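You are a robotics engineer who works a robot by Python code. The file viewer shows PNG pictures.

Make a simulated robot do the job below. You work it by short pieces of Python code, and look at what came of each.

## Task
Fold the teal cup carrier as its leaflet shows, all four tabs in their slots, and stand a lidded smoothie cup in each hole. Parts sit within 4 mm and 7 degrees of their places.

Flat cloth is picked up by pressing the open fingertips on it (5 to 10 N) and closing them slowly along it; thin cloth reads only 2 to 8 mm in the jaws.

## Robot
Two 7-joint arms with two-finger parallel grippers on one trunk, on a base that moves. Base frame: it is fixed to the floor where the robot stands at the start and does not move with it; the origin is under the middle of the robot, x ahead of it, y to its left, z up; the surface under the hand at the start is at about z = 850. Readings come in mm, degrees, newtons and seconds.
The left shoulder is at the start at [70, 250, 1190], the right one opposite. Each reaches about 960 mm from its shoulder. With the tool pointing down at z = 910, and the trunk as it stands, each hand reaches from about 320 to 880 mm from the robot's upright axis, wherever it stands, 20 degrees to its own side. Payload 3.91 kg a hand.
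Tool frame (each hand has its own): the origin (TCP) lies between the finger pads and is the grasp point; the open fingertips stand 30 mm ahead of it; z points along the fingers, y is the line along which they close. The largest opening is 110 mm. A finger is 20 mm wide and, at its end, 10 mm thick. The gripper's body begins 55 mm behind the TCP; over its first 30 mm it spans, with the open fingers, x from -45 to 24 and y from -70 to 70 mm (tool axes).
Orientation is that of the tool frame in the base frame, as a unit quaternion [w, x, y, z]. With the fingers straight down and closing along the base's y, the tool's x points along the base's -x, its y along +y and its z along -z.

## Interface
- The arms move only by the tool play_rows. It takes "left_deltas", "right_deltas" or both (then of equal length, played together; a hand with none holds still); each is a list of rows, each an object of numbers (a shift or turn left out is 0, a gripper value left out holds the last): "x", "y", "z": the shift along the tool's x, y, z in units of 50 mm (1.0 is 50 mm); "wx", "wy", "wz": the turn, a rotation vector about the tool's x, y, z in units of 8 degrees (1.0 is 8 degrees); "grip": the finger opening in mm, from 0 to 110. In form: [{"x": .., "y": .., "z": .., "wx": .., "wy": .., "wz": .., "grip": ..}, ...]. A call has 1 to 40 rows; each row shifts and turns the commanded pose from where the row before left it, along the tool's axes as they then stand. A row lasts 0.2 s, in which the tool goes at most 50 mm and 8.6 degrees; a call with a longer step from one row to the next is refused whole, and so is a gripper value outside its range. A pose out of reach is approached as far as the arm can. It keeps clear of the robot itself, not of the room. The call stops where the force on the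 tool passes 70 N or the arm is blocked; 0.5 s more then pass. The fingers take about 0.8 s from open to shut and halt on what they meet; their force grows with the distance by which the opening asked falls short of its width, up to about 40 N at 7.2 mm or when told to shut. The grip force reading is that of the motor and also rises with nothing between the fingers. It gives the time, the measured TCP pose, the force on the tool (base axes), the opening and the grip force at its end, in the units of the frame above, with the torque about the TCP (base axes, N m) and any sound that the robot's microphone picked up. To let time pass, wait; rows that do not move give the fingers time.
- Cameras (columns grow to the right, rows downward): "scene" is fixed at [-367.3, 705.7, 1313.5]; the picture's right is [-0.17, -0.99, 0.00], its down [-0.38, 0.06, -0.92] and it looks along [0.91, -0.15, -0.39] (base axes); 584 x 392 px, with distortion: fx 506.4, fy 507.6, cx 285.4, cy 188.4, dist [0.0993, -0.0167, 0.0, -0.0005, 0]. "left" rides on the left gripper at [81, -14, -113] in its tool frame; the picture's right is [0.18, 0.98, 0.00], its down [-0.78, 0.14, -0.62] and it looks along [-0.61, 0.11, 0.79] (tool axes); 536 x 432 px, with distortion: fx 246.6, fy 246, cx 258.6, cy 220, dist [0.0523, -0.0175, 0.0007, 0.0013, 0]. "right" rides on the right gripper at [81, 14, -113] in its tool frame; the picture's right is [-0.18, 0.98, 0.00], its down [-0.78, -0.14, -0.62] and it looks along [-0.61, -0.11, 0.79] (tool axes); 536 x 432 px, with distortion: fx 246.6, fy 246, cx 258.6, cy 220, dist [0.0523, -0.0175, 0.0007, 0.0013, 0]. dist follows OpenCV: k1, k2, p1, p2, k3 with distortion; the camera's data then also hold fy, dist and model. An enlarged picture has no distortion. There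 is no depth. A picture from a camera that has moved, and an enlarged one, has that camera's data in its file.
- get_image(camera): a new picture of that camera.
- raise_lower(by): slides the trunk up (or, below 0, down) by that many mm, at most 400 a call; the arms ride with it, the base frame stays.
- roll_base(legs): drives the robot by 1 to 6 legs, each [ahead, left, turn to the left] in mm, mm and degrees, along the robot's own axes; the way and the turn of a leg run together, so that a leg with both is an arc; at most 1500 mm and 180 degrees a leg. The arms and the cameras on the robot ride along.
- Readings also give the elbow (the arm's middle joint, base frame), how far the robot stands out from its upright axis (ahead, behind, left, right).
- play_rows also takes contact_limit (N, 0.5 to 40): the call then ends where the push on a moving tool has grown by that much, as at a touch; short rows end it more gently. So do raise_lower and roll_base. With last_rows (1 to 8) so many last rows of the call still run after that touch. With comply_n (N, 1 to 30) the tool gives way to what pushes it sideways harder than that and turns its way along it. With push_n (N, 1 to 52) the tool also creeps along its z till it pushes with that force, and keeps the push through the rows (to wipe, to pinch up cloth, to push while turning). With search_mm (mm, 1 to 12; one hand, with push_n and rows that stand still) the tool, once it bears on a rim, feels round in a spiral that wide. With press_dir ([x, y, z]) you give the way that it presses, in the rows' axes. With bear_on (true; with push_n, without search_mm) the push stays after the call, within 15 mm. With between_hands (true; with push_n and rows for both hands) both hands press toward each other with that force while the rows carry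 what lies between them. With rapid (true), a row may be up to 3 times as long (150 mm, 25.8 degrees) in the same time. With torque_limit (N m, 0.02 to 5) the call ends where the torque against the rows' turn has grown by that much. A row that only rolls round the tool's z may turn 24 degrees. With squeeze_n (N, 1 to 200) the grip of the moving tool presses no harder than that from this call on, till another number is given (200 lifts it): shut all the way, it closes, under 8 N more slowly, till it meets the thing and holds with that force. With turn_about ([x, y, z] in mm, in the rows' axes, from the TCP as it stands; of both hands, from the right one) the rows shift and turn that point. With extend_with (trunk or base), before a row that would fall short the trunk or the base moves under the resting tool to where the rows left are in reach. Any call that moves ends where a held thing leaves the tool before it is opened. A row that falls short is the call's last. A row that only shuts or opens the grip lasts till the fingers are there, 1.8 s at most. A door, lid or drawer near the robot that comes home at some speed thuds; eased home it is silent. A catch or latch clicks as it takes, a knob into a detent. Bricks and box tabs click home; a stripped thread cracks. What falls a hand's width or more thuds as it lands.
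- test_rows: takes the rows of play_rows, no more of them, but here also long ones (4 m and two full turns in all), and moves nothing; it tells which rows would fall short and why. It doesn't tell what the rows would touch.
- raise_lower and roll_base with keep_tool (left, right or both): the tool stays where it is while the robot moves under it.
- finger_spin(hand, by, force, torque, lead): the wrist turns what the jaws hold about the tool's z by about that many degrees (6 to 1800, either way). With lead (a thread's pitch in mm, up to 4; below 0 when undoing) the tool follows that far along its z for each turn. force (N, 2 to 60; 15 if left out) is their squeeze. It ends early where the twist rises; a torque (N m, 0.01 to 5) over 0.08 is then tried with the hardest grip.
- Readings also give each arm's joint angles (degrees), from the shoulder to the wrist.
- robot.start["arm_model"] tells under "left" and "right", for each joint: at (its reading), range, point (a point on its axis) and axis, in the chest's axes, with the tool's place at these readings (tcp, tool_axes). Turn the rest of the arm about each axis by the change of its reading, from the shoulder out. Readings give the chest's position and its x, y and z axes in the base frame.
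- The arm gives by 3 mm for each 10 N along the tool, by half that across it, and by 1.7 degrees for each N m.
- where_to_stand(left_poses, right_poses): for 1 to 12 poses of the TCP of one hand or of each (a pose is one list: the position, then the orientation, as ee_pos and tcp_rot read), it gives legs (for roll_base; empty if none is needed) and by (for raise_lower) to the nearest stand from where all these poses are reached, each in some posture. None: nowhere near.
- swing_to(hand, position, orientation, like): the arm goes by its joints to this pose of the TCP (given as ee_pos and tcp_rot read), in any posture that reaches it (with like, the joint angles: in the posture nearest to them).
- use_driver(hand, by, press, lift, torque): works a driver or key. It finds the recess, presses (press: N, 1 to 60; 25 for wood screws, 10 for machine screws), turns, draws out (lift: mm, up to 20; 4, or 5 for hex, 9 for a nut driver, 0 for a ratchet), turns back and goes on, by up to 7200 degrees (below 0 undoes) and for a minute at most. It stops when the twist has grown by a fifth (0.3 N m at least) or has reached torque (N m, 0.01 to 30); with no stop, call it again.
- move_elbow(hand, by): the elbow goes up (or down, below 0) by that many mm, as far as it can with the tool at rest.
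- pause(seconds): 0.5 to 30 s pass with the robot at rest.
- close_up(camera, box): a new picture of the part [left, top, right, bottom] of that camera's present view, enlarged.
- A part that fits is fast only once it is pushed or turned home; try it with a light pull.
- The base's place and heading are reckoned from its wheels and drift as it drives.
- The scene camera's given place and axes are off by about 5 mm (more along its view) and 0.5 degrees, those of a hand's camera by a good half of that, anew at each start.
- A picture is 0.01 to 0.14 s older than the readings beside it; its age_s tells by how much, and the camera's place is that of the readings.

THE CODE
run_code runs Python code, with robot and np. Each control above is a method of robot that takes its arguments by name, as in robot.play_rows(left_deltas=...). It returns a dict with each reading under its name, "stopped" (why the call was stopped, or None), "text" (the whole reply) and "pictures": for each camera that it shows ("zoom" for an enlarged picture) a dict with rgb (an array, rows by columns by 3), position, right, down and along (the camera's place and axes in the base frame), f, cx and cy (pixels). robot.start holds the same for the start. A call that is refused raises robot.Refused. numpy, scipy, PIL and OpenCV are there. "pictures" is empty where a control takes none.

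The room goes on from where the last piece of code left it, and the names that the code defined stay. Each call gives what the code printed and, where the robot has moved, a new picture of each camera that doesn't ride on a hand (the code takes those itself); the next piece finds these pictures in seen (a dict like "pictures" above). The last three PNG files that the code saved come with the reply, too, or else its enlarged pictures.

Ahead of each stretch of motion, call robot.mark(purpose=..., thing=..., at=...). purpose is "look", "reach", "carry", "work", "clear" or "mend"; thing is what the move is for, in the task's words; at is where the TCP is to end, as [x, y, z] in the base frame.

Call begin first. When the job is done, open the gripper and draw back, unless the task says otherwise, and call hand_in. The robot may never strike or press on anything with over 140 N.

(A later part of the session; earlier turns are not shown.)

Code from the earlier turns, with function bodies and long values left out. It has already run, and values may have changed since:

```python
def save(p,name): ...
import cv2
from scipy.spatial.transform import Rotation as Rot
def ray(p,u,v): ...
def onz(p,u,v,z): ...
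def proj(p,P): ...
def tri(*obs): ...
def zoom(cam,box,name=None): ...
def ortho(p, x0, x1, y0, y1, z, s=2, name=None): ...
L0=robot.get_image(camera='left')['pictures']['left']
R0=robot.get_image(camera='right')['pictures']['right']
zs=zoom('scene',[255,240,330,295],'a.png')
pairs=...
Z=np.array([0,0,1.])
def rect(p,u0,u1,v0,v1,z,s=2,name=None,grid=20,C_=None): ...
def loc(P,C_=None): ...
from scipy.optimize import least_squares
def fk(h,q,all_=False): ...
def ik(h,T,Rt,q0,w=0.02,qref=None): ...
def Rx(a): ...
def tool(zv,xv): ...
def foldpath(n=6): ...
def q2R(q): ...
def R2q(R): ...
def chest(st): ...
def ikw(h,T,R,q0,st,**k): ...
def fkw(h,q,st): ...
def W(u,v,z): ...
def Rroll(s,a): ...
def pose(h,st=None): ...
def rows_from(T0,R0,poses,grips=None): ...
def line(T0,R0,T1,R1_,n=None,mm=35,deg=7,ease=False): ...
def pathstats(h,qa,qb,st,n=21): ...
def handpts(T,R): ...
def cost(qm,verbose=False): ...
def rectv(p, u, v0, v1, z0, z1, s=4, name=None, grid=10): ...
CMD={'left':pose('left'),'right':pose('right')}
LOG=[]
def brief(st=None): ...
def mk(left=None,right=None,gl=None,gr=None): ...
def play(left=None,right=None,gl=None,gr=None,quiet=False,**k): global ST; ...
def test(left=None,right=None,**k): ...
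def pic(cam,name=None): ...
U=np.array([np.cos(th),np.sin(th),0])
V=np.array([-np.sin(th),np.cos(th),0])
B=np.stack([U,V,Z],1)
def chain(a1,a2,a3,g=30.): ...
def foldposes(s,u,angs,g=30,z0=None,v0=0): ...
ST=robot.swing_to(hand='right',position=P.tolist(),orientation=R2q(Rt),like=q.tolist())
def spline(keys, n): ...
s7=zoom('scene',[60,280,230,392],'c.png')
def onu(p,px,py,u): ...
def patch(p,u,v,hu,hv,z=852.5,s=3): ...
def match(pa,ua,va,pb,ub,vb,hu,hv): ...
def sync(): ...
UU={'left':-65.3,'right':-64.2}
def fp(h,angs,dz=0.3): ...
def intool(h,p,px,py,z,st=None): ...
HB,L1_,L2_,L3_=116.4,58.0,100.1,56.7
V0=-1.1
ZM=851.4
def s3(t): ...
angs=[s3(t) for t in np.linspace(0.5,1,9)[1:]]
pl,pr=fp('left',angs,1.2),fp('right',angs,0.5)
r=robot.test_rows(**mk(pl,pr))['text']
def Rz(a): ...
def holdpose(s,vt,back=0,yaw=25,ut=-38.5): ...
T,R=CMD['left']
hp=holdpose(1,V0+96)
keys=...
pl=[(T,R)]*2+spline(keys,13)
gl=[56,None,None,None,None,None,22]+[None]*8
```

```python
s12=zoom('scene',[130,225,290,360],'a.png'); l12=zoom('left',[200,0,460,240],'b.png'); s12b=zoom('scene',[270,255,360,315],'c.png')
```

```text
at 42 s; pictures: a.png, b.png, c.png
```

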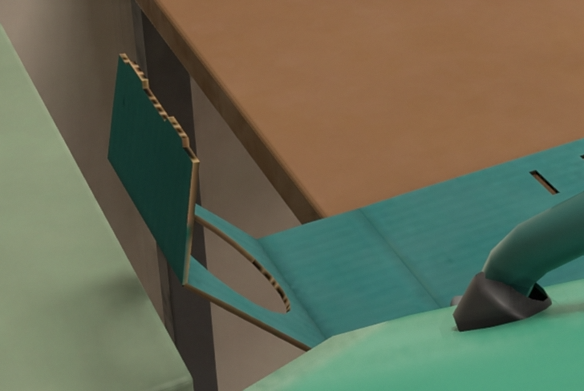

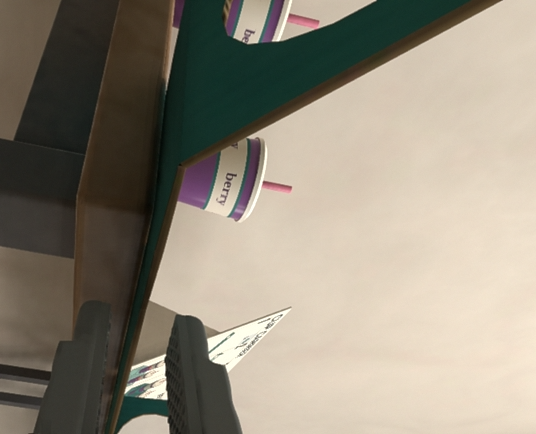

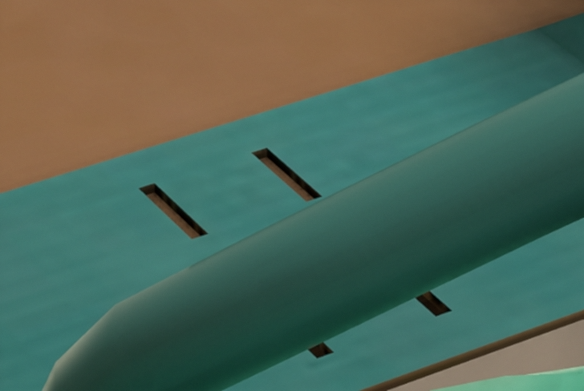

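```python
b2=zoom('scene',[260,195,460,320]); b1=zoom('scene',[65,250,265,375])
ZT=852.5
def blankpt(u,v,u0,v0,yaw=0):
    a=np.radians(yaw); return W(u0+u*np.cos(a)-v*np.sin(a),v0+u*np.sin(a)+v*np.cos(a),ZT)
ini=(79.8,-2.1,0.16); cur=(1.6,-1.1,0.05)
c3=HB+L1_+L2_; ce=c3+L3_; hw=56.1
obs=[]
for (a,b),(u_,v_) in zip(pairs,[(40.8,16.8),(15.1,16.8),(-15.1,16.8),(-40.8,16.8),(40.8,-16.8),(15.1,-16.8),(-15.1,-16.8),(-40.8,-16.8)]):
    obs.append((zs,a,blankpt(u_,v_,*ini)))
for px,uv in [((457,78),(53.1,-ce)),((565,139),(-53.1,-ce)),((312,221),(-hw,-HB)),((201,144),(hw,-HB))]: obs.append((b2,px,blankpt(*uv,*ini)))
for px,uv in [((42,189),(53.1,ce)),((80,312),(-53.1,ce)),((153,155),(hw,c3)),((208,277),(-hw,c3))]: obs.append((b1,px,blankpt(*uv,*ini)))
for px,uv in [((236,166),(hw,c3)),((313,334),(-hw,c3)),((96,212),(53.1,ce)),((472,94),(hw,HB+L1_))]: obs.append((s7,px,blankpt(*uv,*cur)))
def fixs(p,x=None):
    x=XS if x is None else x
    q=dict(p); Rr=Rot.from_rotvec(np.radians(x[3:6])).as_matrix()
    q['position']=np.array(p['position'])+x[:3]
    for k in ('right','down','along'): q[k]=Rr@np.array(p[k])
    return q
def res(x): return np.r_[np.concatenate([(proj(fixs(p,x),P)[0]-px)/p['f']*900/0.6 for p,px,P in obs]),x[:3]/8,x[3:]/0.7]
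r=least_squares(res,np.zeros(6)); XS=r.x; print(XS, np.round(r.fun*0.6,1))
sb=fixs(s12b)
for px in [(148,186),(199,236),(260,151),(324,356),(443,313)]: print(loc(onz(sb,*px,ZT)))
sa=fixs(s12)
print('crease3L near',onu(sa,185,285,-54.5),'far',onu(sa,109,158,57.7),'end near',onu(sa,196,160,-51.5),'far',onu(sa,122,54,54.7),'crease2 far',loc(onz(sa,259,238,ZT)))
print('left cam crease2',onu(l12,182,166,-54.5),onu(l12,480,6,-54.5))
```

```text
[ 0.6 -6.2 -2.1 -0.2 -0.4  0.3] [ 0.5  0.1  0.6  0.1  0.5 -0.1  0.3 -0.2  0.3  0.3  0.7 -0.   0.4 -0.1  0.4  0.  -1.5 -0.5  1.1 -0.6 -2.5  1.2  0.5  0.3 -0.4  0.2  0.4  0.2  0.4
  0.   0.2 -0.5  0.6 -1.   0.1  0.5 -1.   0.  -1.6  0.1  0.  -0.5 -0.2 -0.1 -0.4  0.2]
[ 38.8  16.9 852.5]
[ 13.4  17.  852.5]
[ 39.  -16.5 852.5]
[-43.1  16.8 852.5]
[-42.5 -17.1 852.5]
crease3L near [-54.5 241.  918.9] far [ 57.7 243.  920. ] end near [-51.5 230.6 975.7] far [ 54.7 232.  975.4] crease2 far [ 53.2 172.7 852.5]
left cam crease2 [-54.5 166.7 851.9] [-54.5 210.3 897.8]
at 42 s; pictures: 106_zoom.png, 107_zoom.png
```

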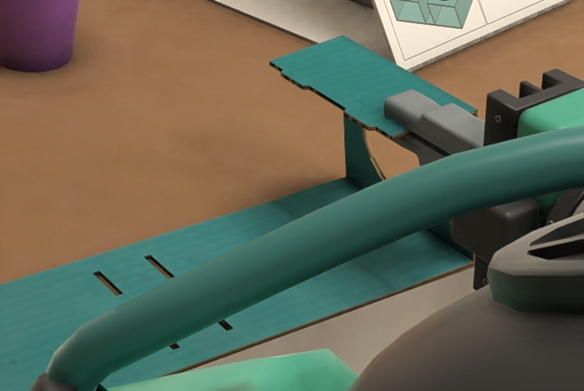

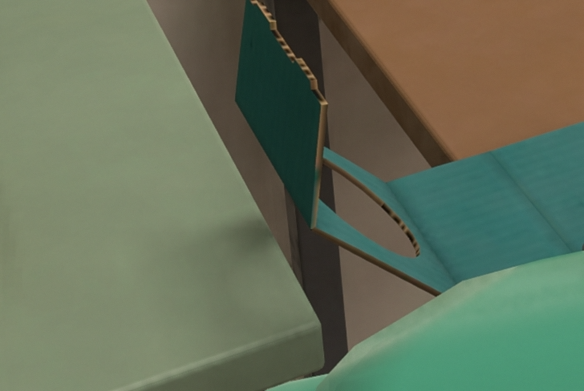

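```python
sync()
hp=holdpose(1,96,ut=-39)
pl=line(*CMD['left'],*hp,n=3,ease=True)
play(left=pl+[hp,hp],gl=[None]*4+[0])
s13=fixs(zoom('scene',[270,255,360,315],'a.png')); l13=zoom('left',[190,60,350,240],'b.png'); r13=zoom('right',[330,70,490,260],'c.png'); ST13=dict(ST)
```

```text
t 43.6 stopped None
  left pos [-66.2 108.7 851.4] cmd [-66.2 108.7 851.2] rot err [ 0.2 -0.2 -0.2] F [0.3 0.3 0.2] Tq [ 0.04  0.04 -0.01] gap 2.1 39.7 q [59.8, 43.6, -112.9, 114.1, 123.9, 64.9, -150.4]
  right pos [ -65.  -128.3  949.8] cmd [ -65.  -128.3  949.9] rot err [0. 0. 0.] F [-0.5  0.4  0.7] Tq [-0.03 -0.08 -0.03] gap 1.6 39.8 q [27.4, 36.7, -64.8, 125.4, -45.7, -71.2, -14.3]
  >> left joints allow a turn about the tool's z of: [40.0, -360.0]
at 44 s; pictures: scene, a.png, b.png, c.png
```

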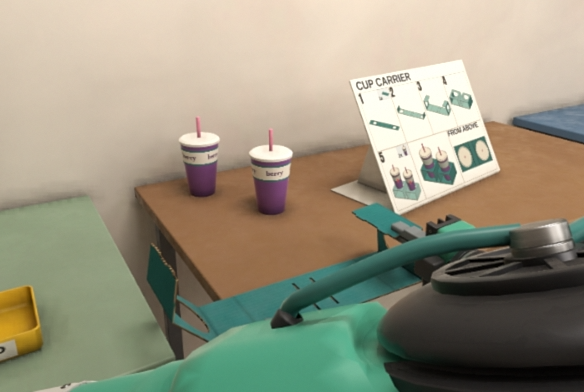

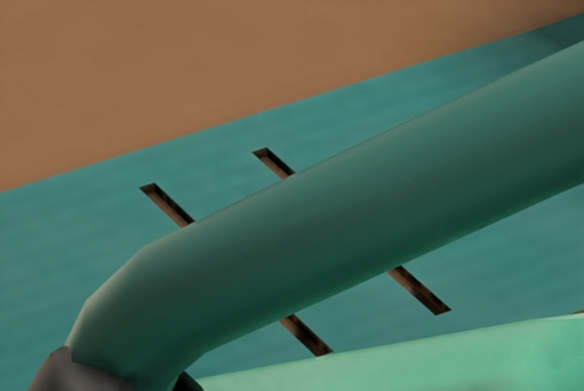

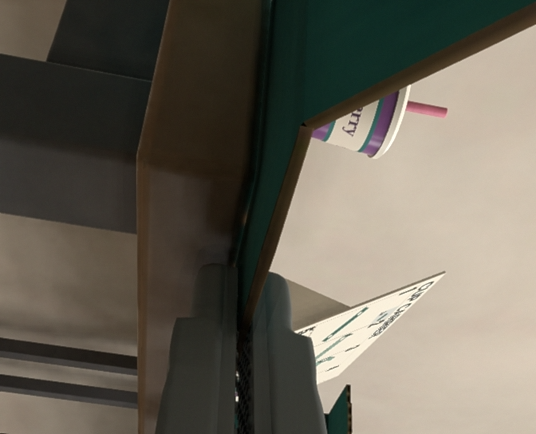

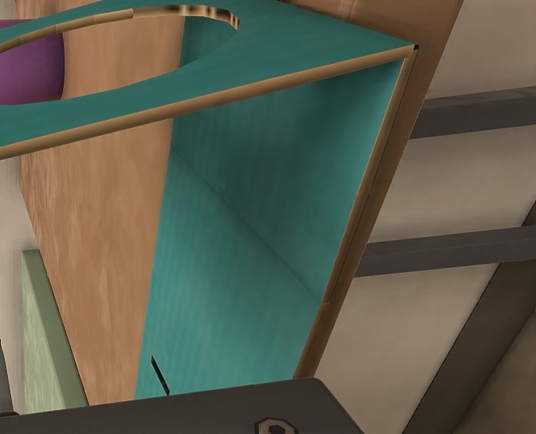

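```python
for px in [(148,185.5),(260,150),(324,355),(443,313)]: print(loc(onz(s13,*px,ZT)))
print('far edge',loc(onz(s13,5,190,ZT)),loc(onz(s13,575,16,ZT)))
print('R cam crease2',onu(r13,411,51,-57.5),'crease1',onu(r13,324,303,-57.5),'slot',loc(onz(r13,152,357,ZT)),loc(onz(r13,169,394,ZT)))
for h in ('left','right'): print(h,np.degrees(Rot.from_matrix(pose(h)[1]@(Rroll(-1,184) if h=='right' else hp[1]).T).as_rotvec())@B)
print('L cam crease 2',onu(l13,306,127,-59))
```

```text
[ 39.   16.7 852.5]
[ 39.4 -16.7 852.5]
[-42.8  16.6 852.5]
[-42.5 -17.1 852.5]
far edge [ 54.7  49.3 852.5] [  55.5 -128.9  852.5]
R cam crease2 [ -57.5 -174.5  849.7] crease1 [ -57.5 -115.   848.2] slot [ 34.1 -20.1 852.5] [  8.9 -19.4 852.5]
left [ 0.2 -0.2 -0.2]
right [0.6 0.2 0.4]
L cam crease 2 [-59.  169.7 851.1]
at 44 s; pictures: none, as the robot has not moved
```

```python
V0=-0.1; UU['right']=-65.2; ZM=851.3
sync()
def s4(t,a1e=85): 
    return (a1e*t,96-6*min(1,t*1.5),88+2*min(1,t*1.5))
angs=[s4(t) for t in (lambda x:0.6*x+0.4*x*x*(3-2*x))(np.linspace(0,1,17)[1:])]
pr=[(T_,Rz(0.2)@R_) for T_,R_ in fp('right',angs,0.3)]
robot.mark(purpose='work',thing='right tabs of the teal cup carrier',at=fp('right',[(90,90,90)])[0][0].tolist())
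play(right=pr)
R14=pic('right','a.png'); s14=fixs(zoom('scene',[270,205,400,315],'b.png')); r14=zoom('right',[190,90,350,250],'c.png'); ST14=dict(ST)
```

```text
t 47.4 stopped None
  left pos [-65.9 108.8 851.1] cmd [-66.2 108.7 851.4] rot err [-0.4 -0.2 -0. ] F [-0.4  1.  -0.3] Tq [-0.1  -0.04  0.02] gap 2.0 40.2 q [59.8, 43.6, -112.8, 114.1, 123.7, 65.0, -150.2]
  right pos [-66.5 -20.3 882. ] cmd [-65.2 -18.8 883.5] rot err [-0.3  0.1  0.2] F [-0.1 -1.2 -0.2] Tq [ 0.09  0.02 -0.1 ] gap 1.6 39.8 q [41.6, 23.2, -88.9, 110.1, -48.2, -85.9, -83.6]
  >> right joints allow a turn about the tool's z of: [290.0, -140.0]
at 47 s; pictures: scene, a.png, b.png, c.png
```

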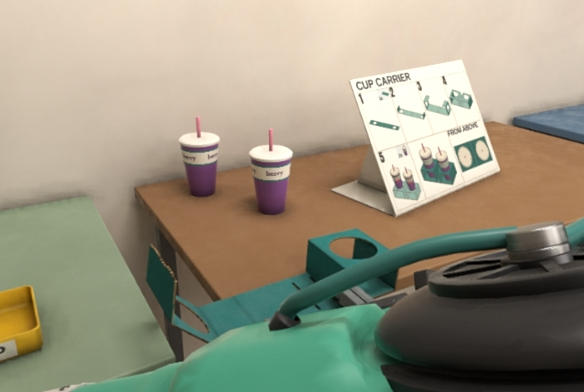

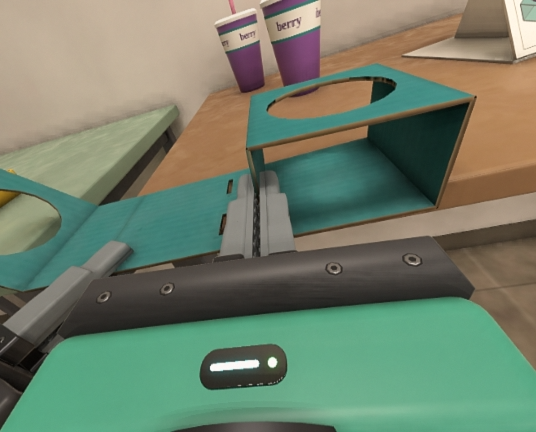

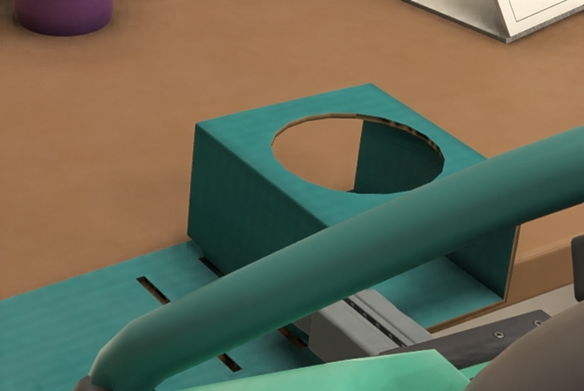

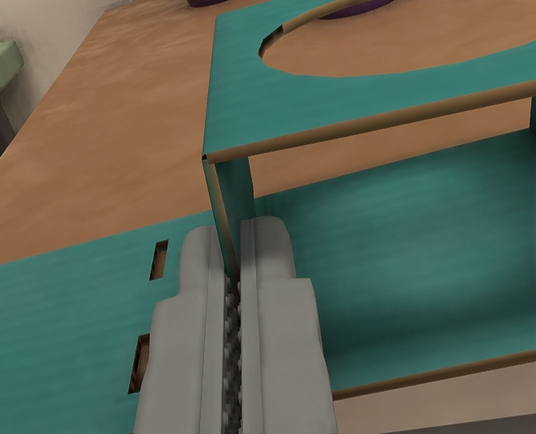

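```python
s14b=fixs(zoom('scene',[295,255,355,315],'a.png')); r14b=zoom('right',[205,160,295,250],'b.png')
print('slots L by right cam',[loc(onz(r14,*px,ZT)) for px in [(162,241),(156,278),(144,335),(134,393)]])
print('crease3 tool',intool('right',r14,209,161,66.5-57.8))
```

```text
slots L by right cam [array([ 38. ,  16.5, 852.5]), array([ 12.5,  16.2, 852.5]), array([-19.2,  16.6, 852.5]), array([-45.1,  16.3, 852.5])]
crease3 tool [32.   0.2  8.7]
at 47 s; pictures: a.png, b.png
```

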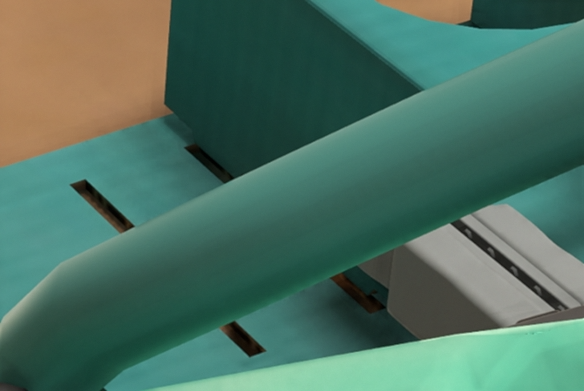

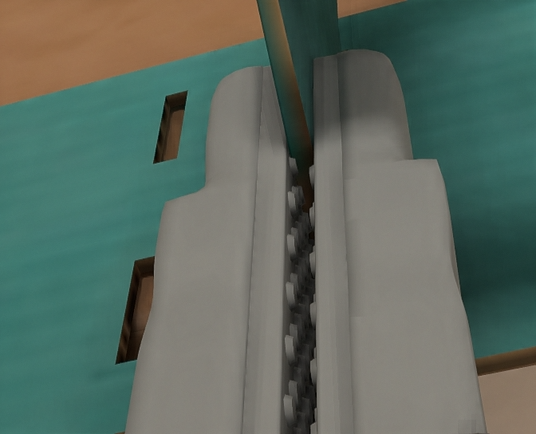

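```python
T,R=pose('right')
def onx(h,p,px,py,x,st=None):
    T,R=pose(h,st); o,d=ray(p,px,py); o=R.T@(o-T); d=R.T@d; return o+d*(x-o[0])/d[0]
print([onx('right',r14b,*px,10) for px in [(285,300),(318,300),(286,420),(319,420),(271,68),(314,58)]])
print('scene slots',[loc(onz(s14b,*px,ZT)) for px in [(78,181),(257,353),(192,146),(376,310)]], 'far corner',onu(s14b,165,104,51.4))
sync()
RF=Rz(0.2)@Rroll(-1,270)
tg=W(-66,-17.05,880.0)
play(right=line(*CMD['right'],tg,RF,n=2))
```

```text
[array([ 10. ,  -0.7, -23.3]), array([ 10. ,   2.5, -24. ]), array([ 10. ,  -0.4, -39.9]), array([ 10. ,   2.5, -40.4]), array([10. , -3.3, 25.4]), array([10. ,  2.4, 26.2])]
scene slots [array([ 41. ,  16.2, 852.5]), array([-41.3,  16.1, 852.5]), array([ 41. , -17.2, 852.5]), array([-40.6, -17.5, 852.5])] far corner [ 51.4 -15.3 859.8]
t 48.2 stopped None
  left pos [-65.8 109.1 851.1] cmd [-65.9 108.8 851.1] rot err [0. 0. 0.] F [-1.6  1.8 -0.3] Tq [-0.14 -0.03 -0.07] gap 2.0 39.7 q [59.8, 43.6, -112.8, 114.0, 123.5, 65.0, -150.0]
  right pos [-66.3 -15.  879.2] cmd [-66. -17. 880.] rot err [ 0.   0.1 -0.1] F [ 1.  -0.7  0.3] Tq [ 0.1   0.06 -0.05] gap 1.6 39.9 q [42.2, 22.6, -89.9, 109.4, -48.0, -86.7, -87.6]
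  >> right joints allow a turn about the tool's z of: [290.0, -140.0]
at 48 s; pictures: scene
```

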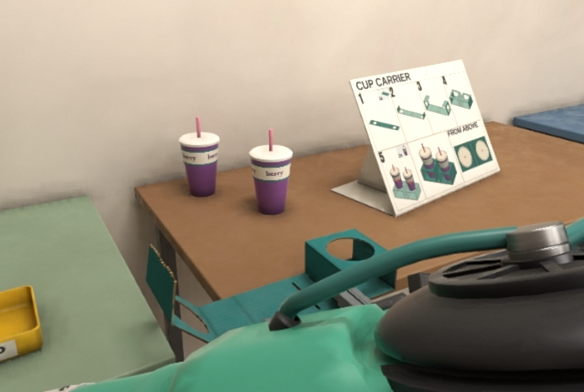

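```python
g_=robot.get_image(camera='right'); print(loc(g_['right_ee_pos']) if 'right_ee_pos' in g_ else g_.keys())
sync(); T,R=CMD['right']
play(right=[(T-2.0*V,R)])
s15=fixs(zoom('scene',[295,255,355,315],'a.png')); r15=zoom('right',[205,160,295,250],'b.png')
```

```text
dict_keys(['stopped', 'text', 'taken', 'pictures'])
t 48.6 stopped None
  left pos [-65.9 108.8 851.1] cmd [-65.8 109.1 851.1] rot err [0.  0.1 0.1] F [0.1 0.1 0.6] Tq [-0.09 -0.1   0.04] gap 2.0 39.9 q [59.8, 43.6, -112.8, 114.1, 123.6, 65.0, -150.2]
  right pos [-67.4 -18.5 880.1] cmd [-66.3 -17.  879.2] rot err [0. 0. 0.] F [-0.1 -0.5 -0.4] Tq [ 0.08  0.1  -0.02] gap 1.6 40.0 q [42.2, 22.8, -89.8, 109.6, -47.9, -86.6, -87.7]
  >> right joints allow a turn about the tool's z of: [290.0, -140.0]
at 49 s; pictures: scene, a.png, b.png
```

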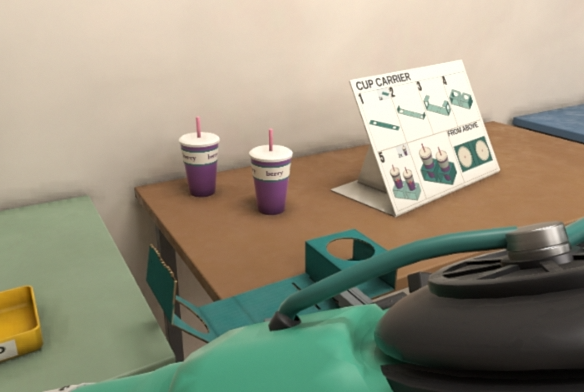

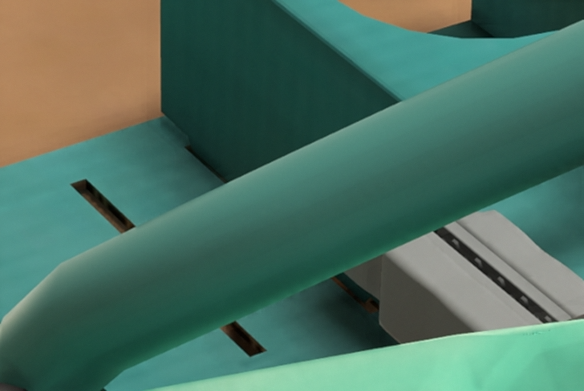

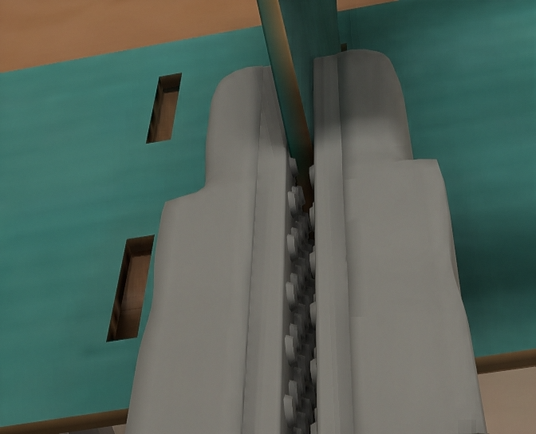

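```python
print('r15 slots',[loc(onz(r15,*px,ZT)) for px in [(171.5,74.5),(158,142),(140,236),(122.5,340),(344,46)]])
print('r14 slots',[loc(onz(r14b,*px,ZT)) for px in [(177,93.5),(165,161),(127,363)]])
r15b=zoom('right',[252,150,292,190],'b.png'); s15b=fixs(zoom('scene',[305,265,335,287],'a.png'))
print('wall far corner (scene)',onu(s15,161,114,51.4))
```

```text
r15 slots [array([ 37. ,  15.6, 852.5]), array([ 10.5,  15.6, 852.5]), array([-19.6,  15.5, 852.5]), array([-46.2,  15.1, 852.5]), array([ 37.1, -19.9, 852.5])]
r14 slots [array([ 38. ,  16.3, 852.5]), array([ 11.8,  16.2, 852.5]), array([-45.4,  16.2, 852.5])]
wall far corner (scene) [ 51.4 -14.2 857.2]
at 49 s; pictures: b.png, a.png
```

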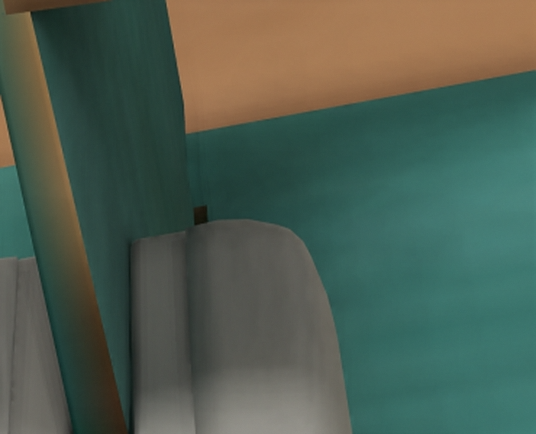

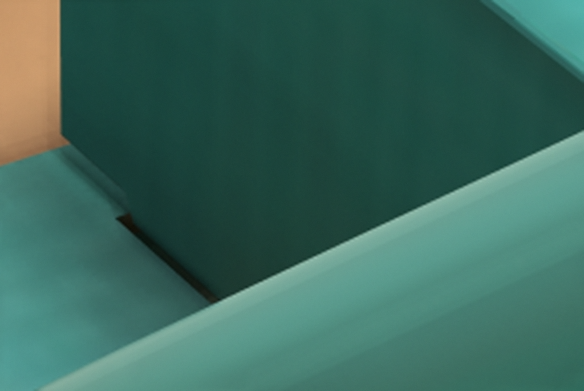

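```python
sync(); T,R=CMD['right']
play(right=line(T,R,T-7*Z+0.3*V+0.6*U,R,n=7),contact_limit=8)
s16=fixs(zoom('scene',[295,255,355,315],'a.png')); r16=zoom('right',[205,140,315,250],'b.png')
```

```text
t 50.2 stopped None
  left pos [-65.1 109.7 850.9] cmd [-65.9 108.8 851.1] rot err [ 0.3 -0.2  0.1] F [2.  2.  0.2] Tq [ 0.02 -0.1   0.03] gap 2.0 40.3 q [59.8, 43.5, -112.8, 114.0, 123.9, 65.1, -150.5]
  right pos [-66.7 -17.6 874.6] cmd [-66.8 -18.2 873.1] rot err [-0.5 -0.4  0.1] F [-3.4 -3.1  5.4] Tq [-0.12  0.01  0.06] gap 1.6 39.4 q [42.0, 22.7, -90.1, 108.7, -48.6, -86.1, -87.2]
  >> right joints allow a turn about the tool's z of: [290.0, -140.0]
  >> heard: click, click
at 50 s; pictures: scene, a.png, b.png
```

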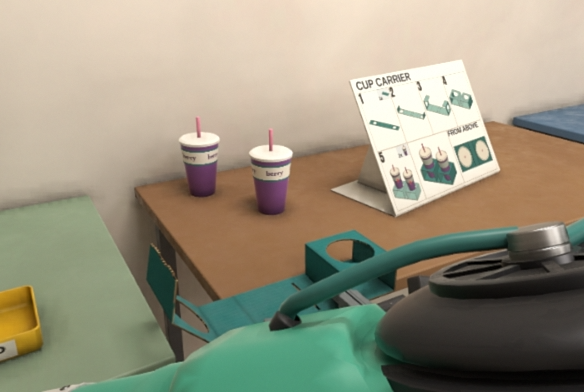

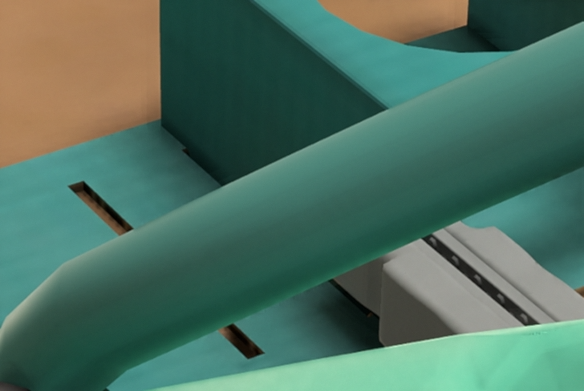

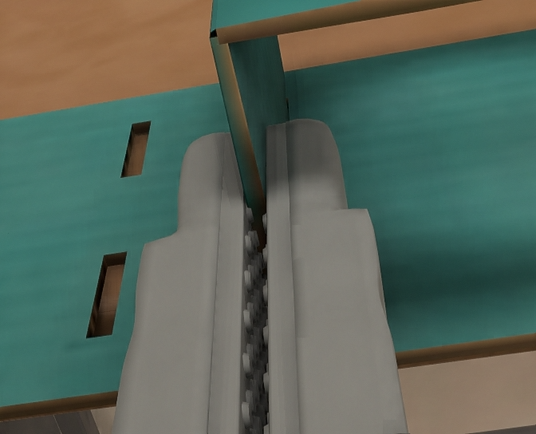

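```python
sync(); T,R=CMD['right']
play(right=line(T,R,T+4.5*Z-0.8*V-0.8*U,R,n=3)+[(T+4.5*Z-0.8*V-0.8*U,R)]*2,contact_limit=10)
s17=fixs(zoom('scene',[295,255,355,315],'a.png')); r17=zoom('right',[205,140,315,250],'b.png')
```

```text
t 51.4 stopped None
  left pos [-65.3 108.2 851.7] cmd [-65.1 109.7 850.9] rot err [-0.2  0.3 -0.2] F [-0.1 -1.4 -0.3] Tq [-0.07 -0.04 -0.04] gap 2.0 39.8 q [59.8, 43.5, -112.8, 114.1, 123.7, 64.9, -150.3]
  right pos [-66.6 -19.3 874.7] cmd [-67.5 -18.4 879.1] rot err [ 0.5  0.2 -0.1] F [ 0.8  1.6 -0.9] Tq [0.08 0.05 0.01] gap 1.6 39.9 q [42.0, 22.9, -89.9, 109.3, -48.3, -86.4, -87.4]
  >> right joints allow a turn about the tool's z of: [290.0, -140.0]
at 51 s; pictures: scene, a.png, b.png
```

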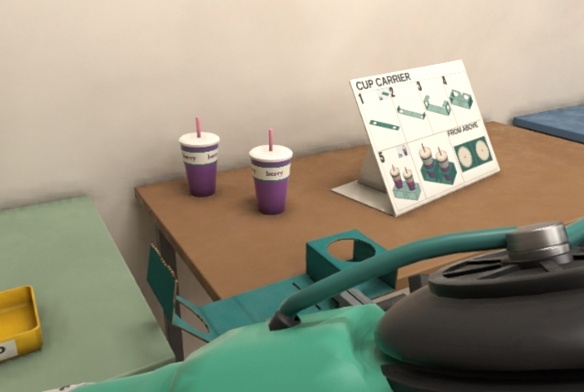

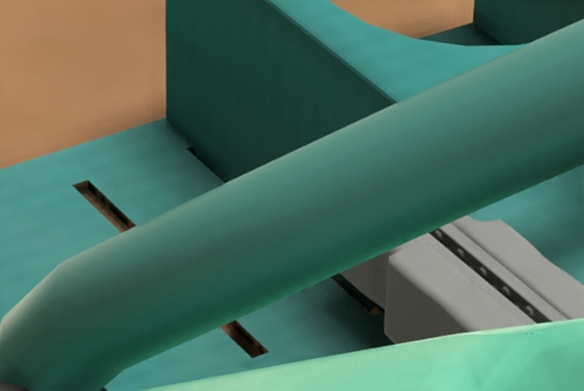

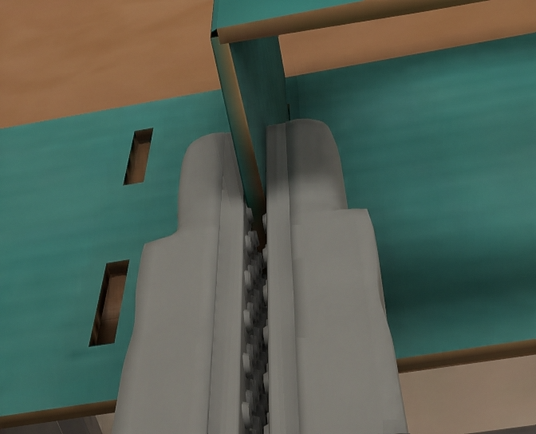

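```python
sync(); T,R=CMD['right']
play(right=line(T,R,T+3*Z+0.3*V,R,n=2)+[(T+3*Z+0.3*V,R)]*2,contact_limit=6)
s18=fixs(zoom('scene',[295,255,355,315],'a.png')); r18=zoom('right',[205,140,315,250],'b.png')
```

```text
t 52.6 stopped None
  left pos [-66.1 108.6 851.5] cmd [-65.3 108.2 851.7] rot err [ 0.  -0.3  0.1] F [ 0.3 -0.4 -0.2] Tq [-0.13 -0.16 -0.01] gap 2.0 40.4 q [59.7, 43.6, -112.8, 114.0, 123.6, 65.1, -150.2]
  right pos [-66.7 -19.5 880.4] cmd [-66.6 -19.  877.7] rot err [0.  0.1 0.2] F [-0.6 -0.5 -0.4] Tq [ 0.1   0.14 -0.02] gap 1.6 40.4 q [42.1, 23.0, -89.7, 109.7, -48.1, -86.4, -87.8]
  >> right joints allow a turn about the tool's z of: [290.0, -140.0]
at 53 s; pictures: scene, a.png, b.png
```

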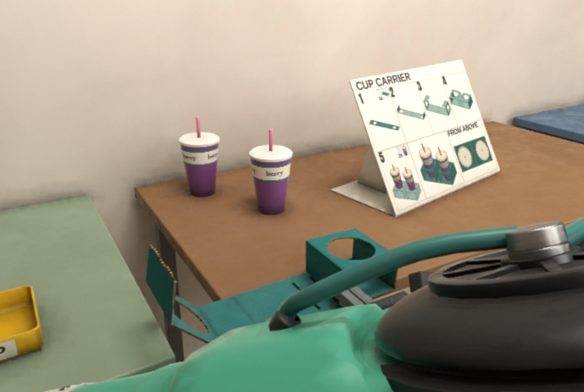

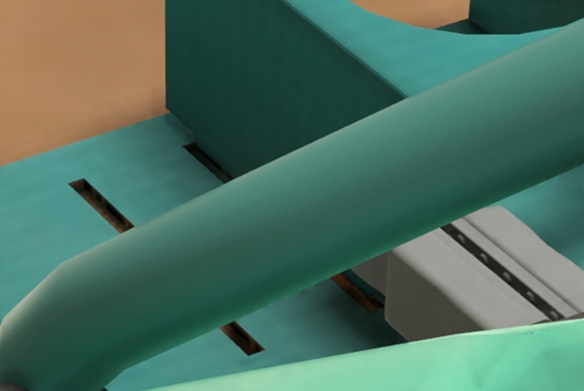

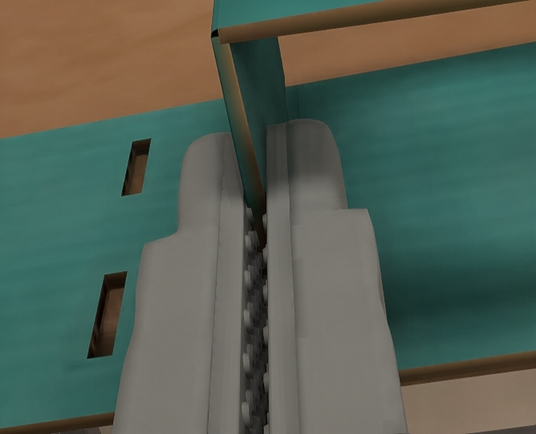

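```python
a_=fixs(zoom('scene',[305,265,335,287],'a.png')); b_=fixs(zoom('scene',[320,290,350,312],'b.png')); c_=zoom('right',[252,150,292,190],'c.png')
print(ST['text'])
```

```text
time: 52.6
left_ee_pos: [203.2, 622.0, 851.5]
left_tcp_rot: [0.524, 0.521, 0.474, 0.479]
left_wrist_force: [0.4, -0.3, -0.2]
left_mean force: [0.83, 0.03, 0.57]
left_wrist_torque: [-0.07, -0.2, -0.01]
left_finger_gap: 2.0
left_grip_force: 40.4
left_joint angles: [59.7, 43.6, -112.8, 114.0, 123.6, 65.1, -150.2]
left_elbow: [-128.9, 931.4, 1028.6]
right_ee_pos: [246.0, 501.3, 880.4]
right_tcp_rot: [-0.123, 0.696, 0.123, 0.696]
right_wrist_force: [-0.4, -0.7, -0.4]
right_mean force: [-0.7, -0.38, -0.22]
right_wrist_torque: [0.05, 0.17, -0.02]
right_finger_gap: 1.6
right_grip_force: 40.4
right_joint angles: [42.1, 23.0, -89.7, 109.7, -48.1, -86.4, -87.8]
right_elbow: [157.1, 75.4, 909.2]
right joints allow a turn about the tool's z of: [290.0, -140.0]
trunk travel left (down, up): [-625.0, 315.0]
robot x, y, heading: [-274.4, 341.4, 18.8]
stands out: [575.0, 290.0, 592.0, 449.0]
chest position: [-270.8, 344.0, 1189.4]
chest axes: [[0.9469, 0.3216, -0.0033], [-0.3216, 0.9469, -0.0006], [0.0029, 0.0017, 1.0]]
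at 53 s; pictures: a.png, b.png, c.png
```

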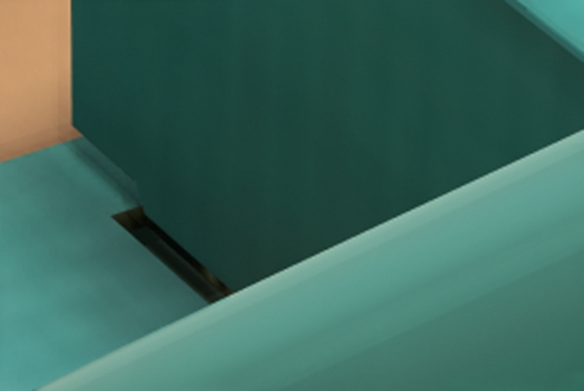

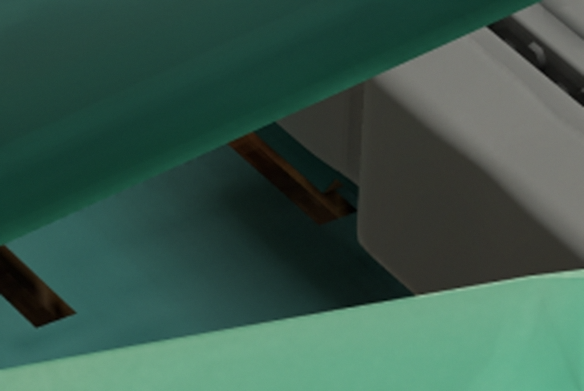

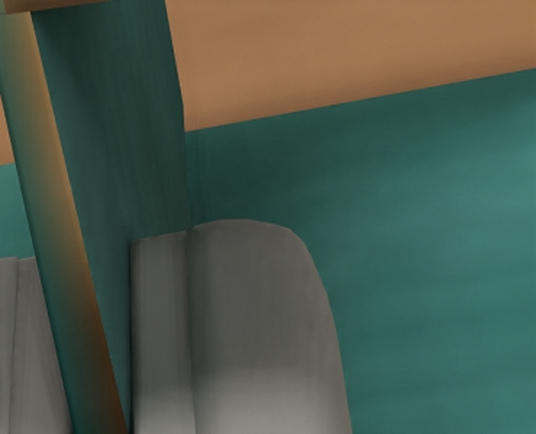

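```python
def intool0(h,p,px,py,z):
    # camera's nominal mount, independent of pose noise
    f=p['f']; d=np.array([(px-p['cx'])/f,(py-p['cy'])/f,1.])
    M,o=CAM[h]; d=M@d; return o+d*(z-o[2])/d[2]
CAM={}
for h,p in (('left',L0),('right',R0)):
    T,R=pose(h,robot.start); CAM[h]=(R.T@np.stack([p['right'],p['down'],p['along']],1),R.T@(np.array(p['position'])-T)); print(np.round(CAM[h][0],4).tolist(),CAM[h][1])
for nm,p,pp in [('14',r14b,[(177,93.5),(165,161),(127,363)]),('15',r15,[(171.5,74.5),(158,142),(122.5,340)]),('16',r16,[(142,122),(131,176.5),(99.5,337)]),('17',r17,[(145,129),(134,183.5),(102.5,346)]),('18',r18,[(143,139.5),(132,194.5),(100.5,357.5)])]:
    print(nm,[intool0('right',p,*px,z) for px,z in zip(pp,(103.5,77.8,21.9))])
for nm,p,c,s in [('14',s14b,(165,104),(78,181)),('15',s15,(161,114),(78,181)),('16',s16,(161,121),(77,183)),('17',s17,(168,120),(82,181)),('18',s18,(166,109),(77,180))]:
    sl=loc(onz(p,*s,ZT)); print(nm,sl,onu(p,*c,sl[0]+12.3))
```

```text
[[0.1781, -0.7743, -0.6074], [0.984, 0.1403, 0.1097], [0.0004, -0.6171, 0.7868]] [  80.2  -14.5 -112.6]
[[-0.1788, -0.7751, -0.606], [0.9839, -0.1404, -0.1108], [0.0008, -0.6162, 0.7877]] [  81.6   13.1 -113.6]
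14 [array([-30.4, -35.1, 103.5]), array([-30.6, -35.1,  77.8]), array([-31.8, -35.8,  21.9])]
15 [array([-26. , -35.1, 103.5]), array([-26.4, -35.4,  77.8]), array([-27.2, -35.2,  21.9])]
16 [array([-21.1, -35.8, 103.5]), array([-21.5, -35.9,  77.8]), array([-22.3, -35.7,  21.9])]
17 [array([-23. , -35.6, 103.5]), array([-23.4, -35.7,  77.8]), array([-24.5, -35.8,  21.9])]
18 [array([-25.7, -36.8, 103.5]), array([-26.1, -36.9,  77.8]), array([-27. , -36.9,  21.9])]
14 [ 41.   16.2 852.5] [ 53.3 -16.5 858.5]
15 [ 41.   16.2 852.5] [ 53.3 -15.4 855.8]
16 [ 40.3  16.9 852.5] [ 52.6 -15.  854.2]
17 [ 40.5  15.4 852.5] [ 52.8 -17.2 853.7]
18 [ 41.5  16.2 852.5] [ 53.8 -17.2 856.5]
at 53 s; pictures: none, as the robot has not moved
```

```python
for s_ in LOG[-3:]: print({k:v for k,v in s_.items() if 'mean' in k})
robot.mark(purpose='mend',thing='right tabs of the teal cup carrier',at=W(-66.5,-17.5,875).tolist())
T,R=CMD['right']
up=T+3*Z+1.1*V
play(right=[(up,R)],quiet=True)
play(right=line(up,R,up-13*Z,R,n=10),contact_limit=13)
def rel(nm=None):
    p=zoom('right',[205,140,315,250],nm); return p
r19=rel('b.png'); s19=fixs(zoom('scene',[295,255,355,315],'a.png'))
```

```text
{}
{'left_mean force': [0.78, -1.27, -0.01], 'right_mean force': [-0.25, 0.73, -0.28]}
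{'left_mean force': [0.83, 0.03, 0.57], 'right_mean force': [-0.7, -0.38, -0.22]}
t 55.3 stopped None
  left pos [-66.2 108.6 851.1] cmd [-65.3 108.2 851.7] rot err [ 0.3 -0.2  0.2] F [ 0.3  0.2 -0.4] Tq [-0.01 -0.18  0.1 ] gap 2.2 40.0 q [59.6, 43.4, -112.8, 113.8, 123.6, 65.3, -150.3]
  right pos [-65.8 -15.6 872.8] cmd [-66.6 -17.9 867.7] rot err [-0.4 -0.6  0.3] F [ 1.5  0.5 10.4] Tq [-0.19 -0.1   0.09] gap 1.6 40.2 q [42.4, 22.7, -90.9, 108.4, -48.9, -86.4, -86.6]
  >> right joints allow a turn about the tool's z of: [290.0, -140.0]
  >> heard: click, click
at 55 s; pictures: scene, b.png, a.png
```

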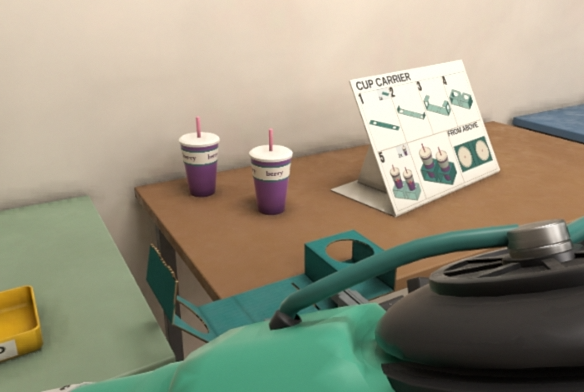

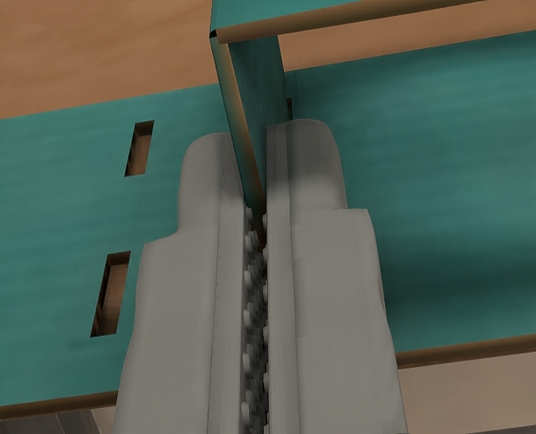

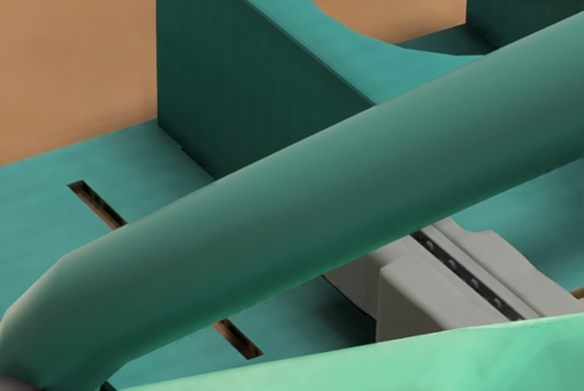

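```python
T,R=CMD['right']
T2=T+6*Z-0.4*V
play(right=line(T,R,T2,R,n=2)+[(T2,R)]*4,gr=[None,None,13,None,None,None])
r20=rel('b.png'); s20=fixs(zoom('scene',[270,205,400,315],'a.png')); R20=pic('right','c.png')
```

```text
t 56.8 stopped None
  left pos [-66.2 108.5 851.4] cmd [-65.3 108.2 851.7] rot err [0.3 0.1 0. ] F [ 0.4 -0.1 -0.3] Tq [ 0.03 -0.    0.01] gap 2.1 39.7 q [59.8, 43.6, -112.9, 114.0, 123.8, 65.0, -150.4]
  right pos [-68.2 -18.9 875.9] cmd [-66.6 -18.3 873.7] rot err [0.  0.1 0.2] F [ 0.1  0.5 -0.1] Tq [ 0.01 -0.   -0.01] gap 12.6 0.0 q [42.3, 22.9, -90.5, 109.3, -48.2, -86.7, -87.1]
  >> right joints allow a turn about the tool's z of: [290.0, -140.0]
at 57 s; pictures: scene, b.png, a.png, c.png
```

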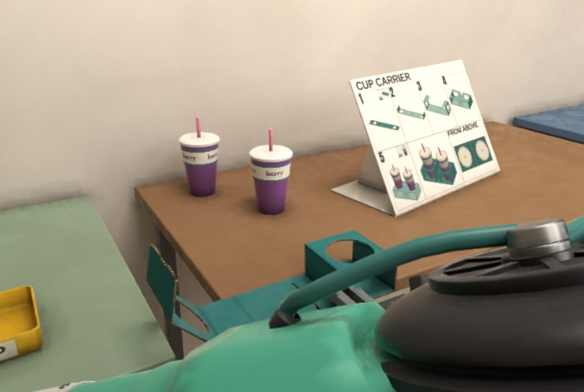

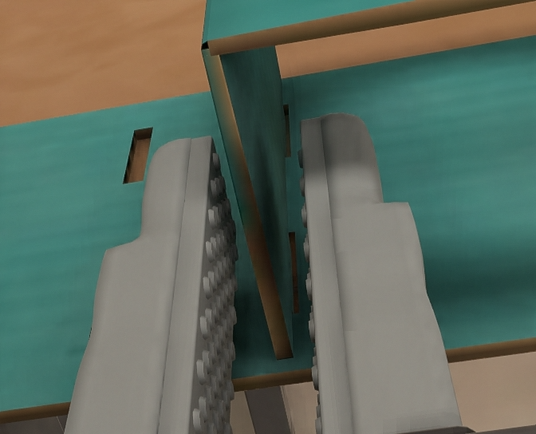

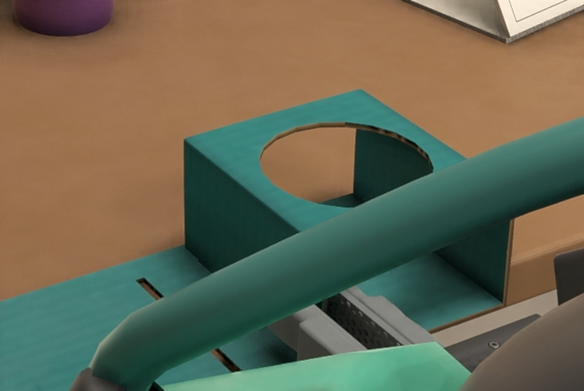

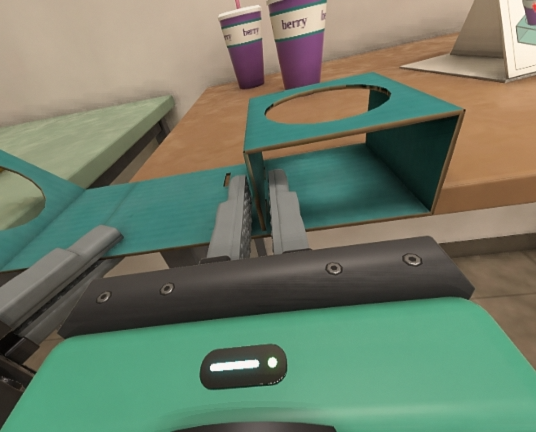

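```python
ra=zoom('right',[240,185,290,240],'a.png'); rb=zoom('right',[380,85,490,230],'b.png'); sa=fixs(zoom('scene',[298,262,328,284],'c.png'))
print('crease3',intool0('right',r20,209,49,8.7),'foot',intool0('right',r20,285,358,11.7))
```

```text
crease3 [32.4 -3.1  8.7] foot [-24.5  -2.5  11.7]
at 57 s; pictures: a.png, b.png, c.png
```

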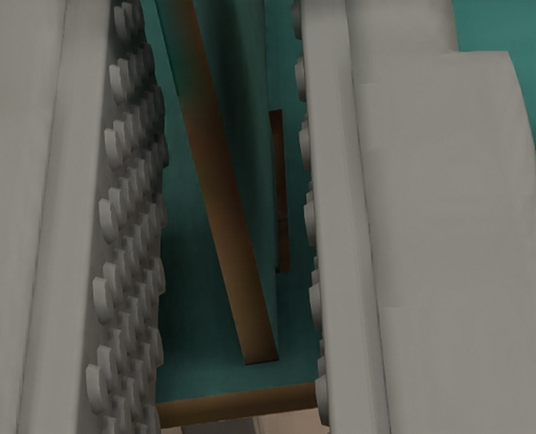

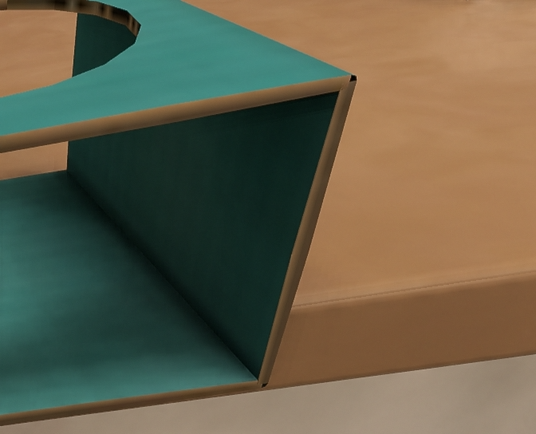

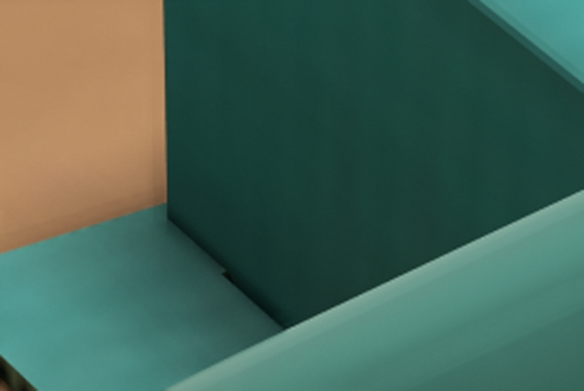

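```python
robot.mark(purpose='work',thing='right tabs of the teal cup carrier',at=W(-66.5,-16.5,877).tolist())
T,R=CMD['right']; T2=T+1.6*V
play(right=[(T2,R)]*2,gr=[None,0],quiet=True)
r21=rel('a.png')
play(right=line(T2,R,T2+2.5*Z,R,n=2)+[(T2+2.5*Z,R)]*3,contact_limit=5)
print({k:B.T@np.array(v) for k,v in ST.items() if 'mean' in k})
r22=rel('b.png'); s22=fixs(zoom('scene',[298,262,328,284],'c.png'))
def shift(pa,pb,box):
    x0,y0,x1,y1=box
    a=cv2.GaussianBlur(pa['rgb'].astype(np.float32).sum(2),(0,0),1); b=cv2.GaussianBlur(pb['rgb'].astype(np.float32).sum(2),(0,0),1)
    m=16; r=cv2.matchTemplate(b[y0-m:y1+m,x0-m:x1+m],a[y0:y1,x0:x1],cv2.TM_CCOEFF_NORMED); y,x=np.unravel_index(r.argmax(),r.shape); return x-m,y-m,round(float(r.max()),2)
print('slot',shift(r21,r22,(115,110,160,195)),'crease',shift(r21,r22,(195,20,240,70)))
```

```text
t 58.7 stopped None
  left pos [-66.4 108.9 851.5] cmd [-65.3 108.2 851.7] rot err [0.1 0.  0.1] F [-0.4  1.6  0.3] Tq [-0.07 -0.05  0.02] gap 2.1 39.7 q [59.7, 43.6, -112.9, 114.0, 123.6, 65.0, -150.1]
  right pos [-67.4 -16.3 878.7] cmd [-66.6 -16.7 876.2] rot err [-0.1  0.1  0.2] F [ 0.9 -1.5 -0.8] Tq [-0.03  0.03 -0.04] gap 1.8 39.4 q [42.5, 22.7, -90.3, 109.3, -47.9, -86.8, -87.5]
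  >> right joints allow a turn about the tool's z of: [290.0, -140.0]
{'left_mean force': array([-0.2,  2.2,  0.8]), 'right_mean force': array([ 0.2, -2.1, -0.4])}
slot (np.int64(1), np.int64(6), 0.98) crease (np.int64(1), np.int64(0), 1.0)
at 59 s; pictures: scene, a.png, b.png, c.png
```

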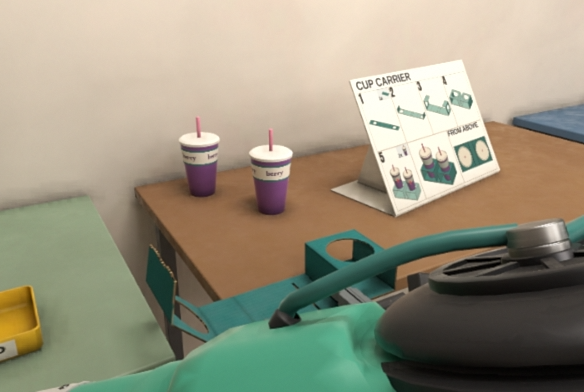

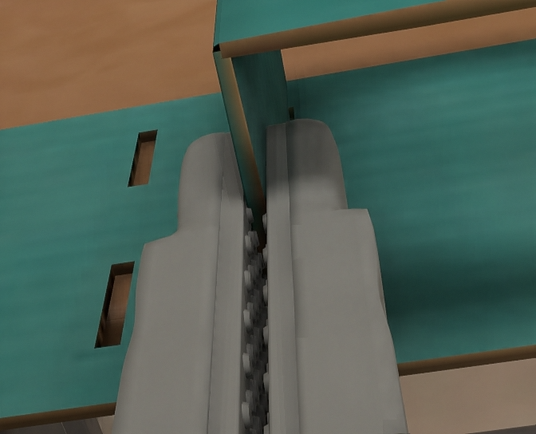

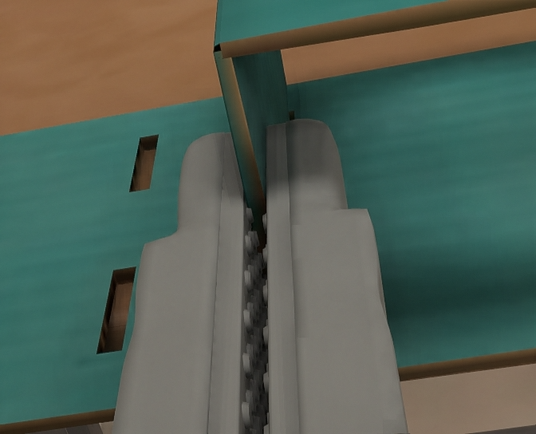

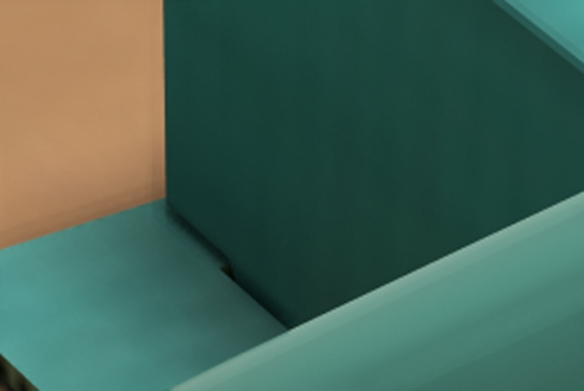

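```python
T,R=CMD['right']; T2=T-4.5*Z-0.8*V; T3=T2+1.5*Z
play(right=[(T2,R),(T2,R),(T3,R),(T3,R),(T3,R)],gr=[None,None,None,14,None])
r23=rel('a.png'); s23=fixs(zoom('scene',[298,262,328,284],'b.png'))
```

```text
t 60.0 stopped None
  left pos [-66.2 108.3 851.4] cmd [-65.3 108.2 851.7] rot err [ 0.2 -0.   0.1] F [-0.4  0.7  0.2] Tq [ 0.    0.   -0.03] gap 2.1 39.6 q [59.8, 43.5, -112.9, 114.1, 123.8, 64.9, -150.4]
  right pos [-66.8 -16.7 875.4] cmd [-66.6 -17.5 873.2] rot err [-0.1  0.2  0.2] F [-0.3 -0.6  0.2] Tq [-0.03  0.01 -0.02] gap 13.7 0.1 q [42.3, 22.7, -90.4, 109.0, -48.0, -86.5, -87.2]
  >> right joints allow a turn about the tool's z of: [290.0, -140.0]
at 60 s; pictures: scene, a.png, b.png
```

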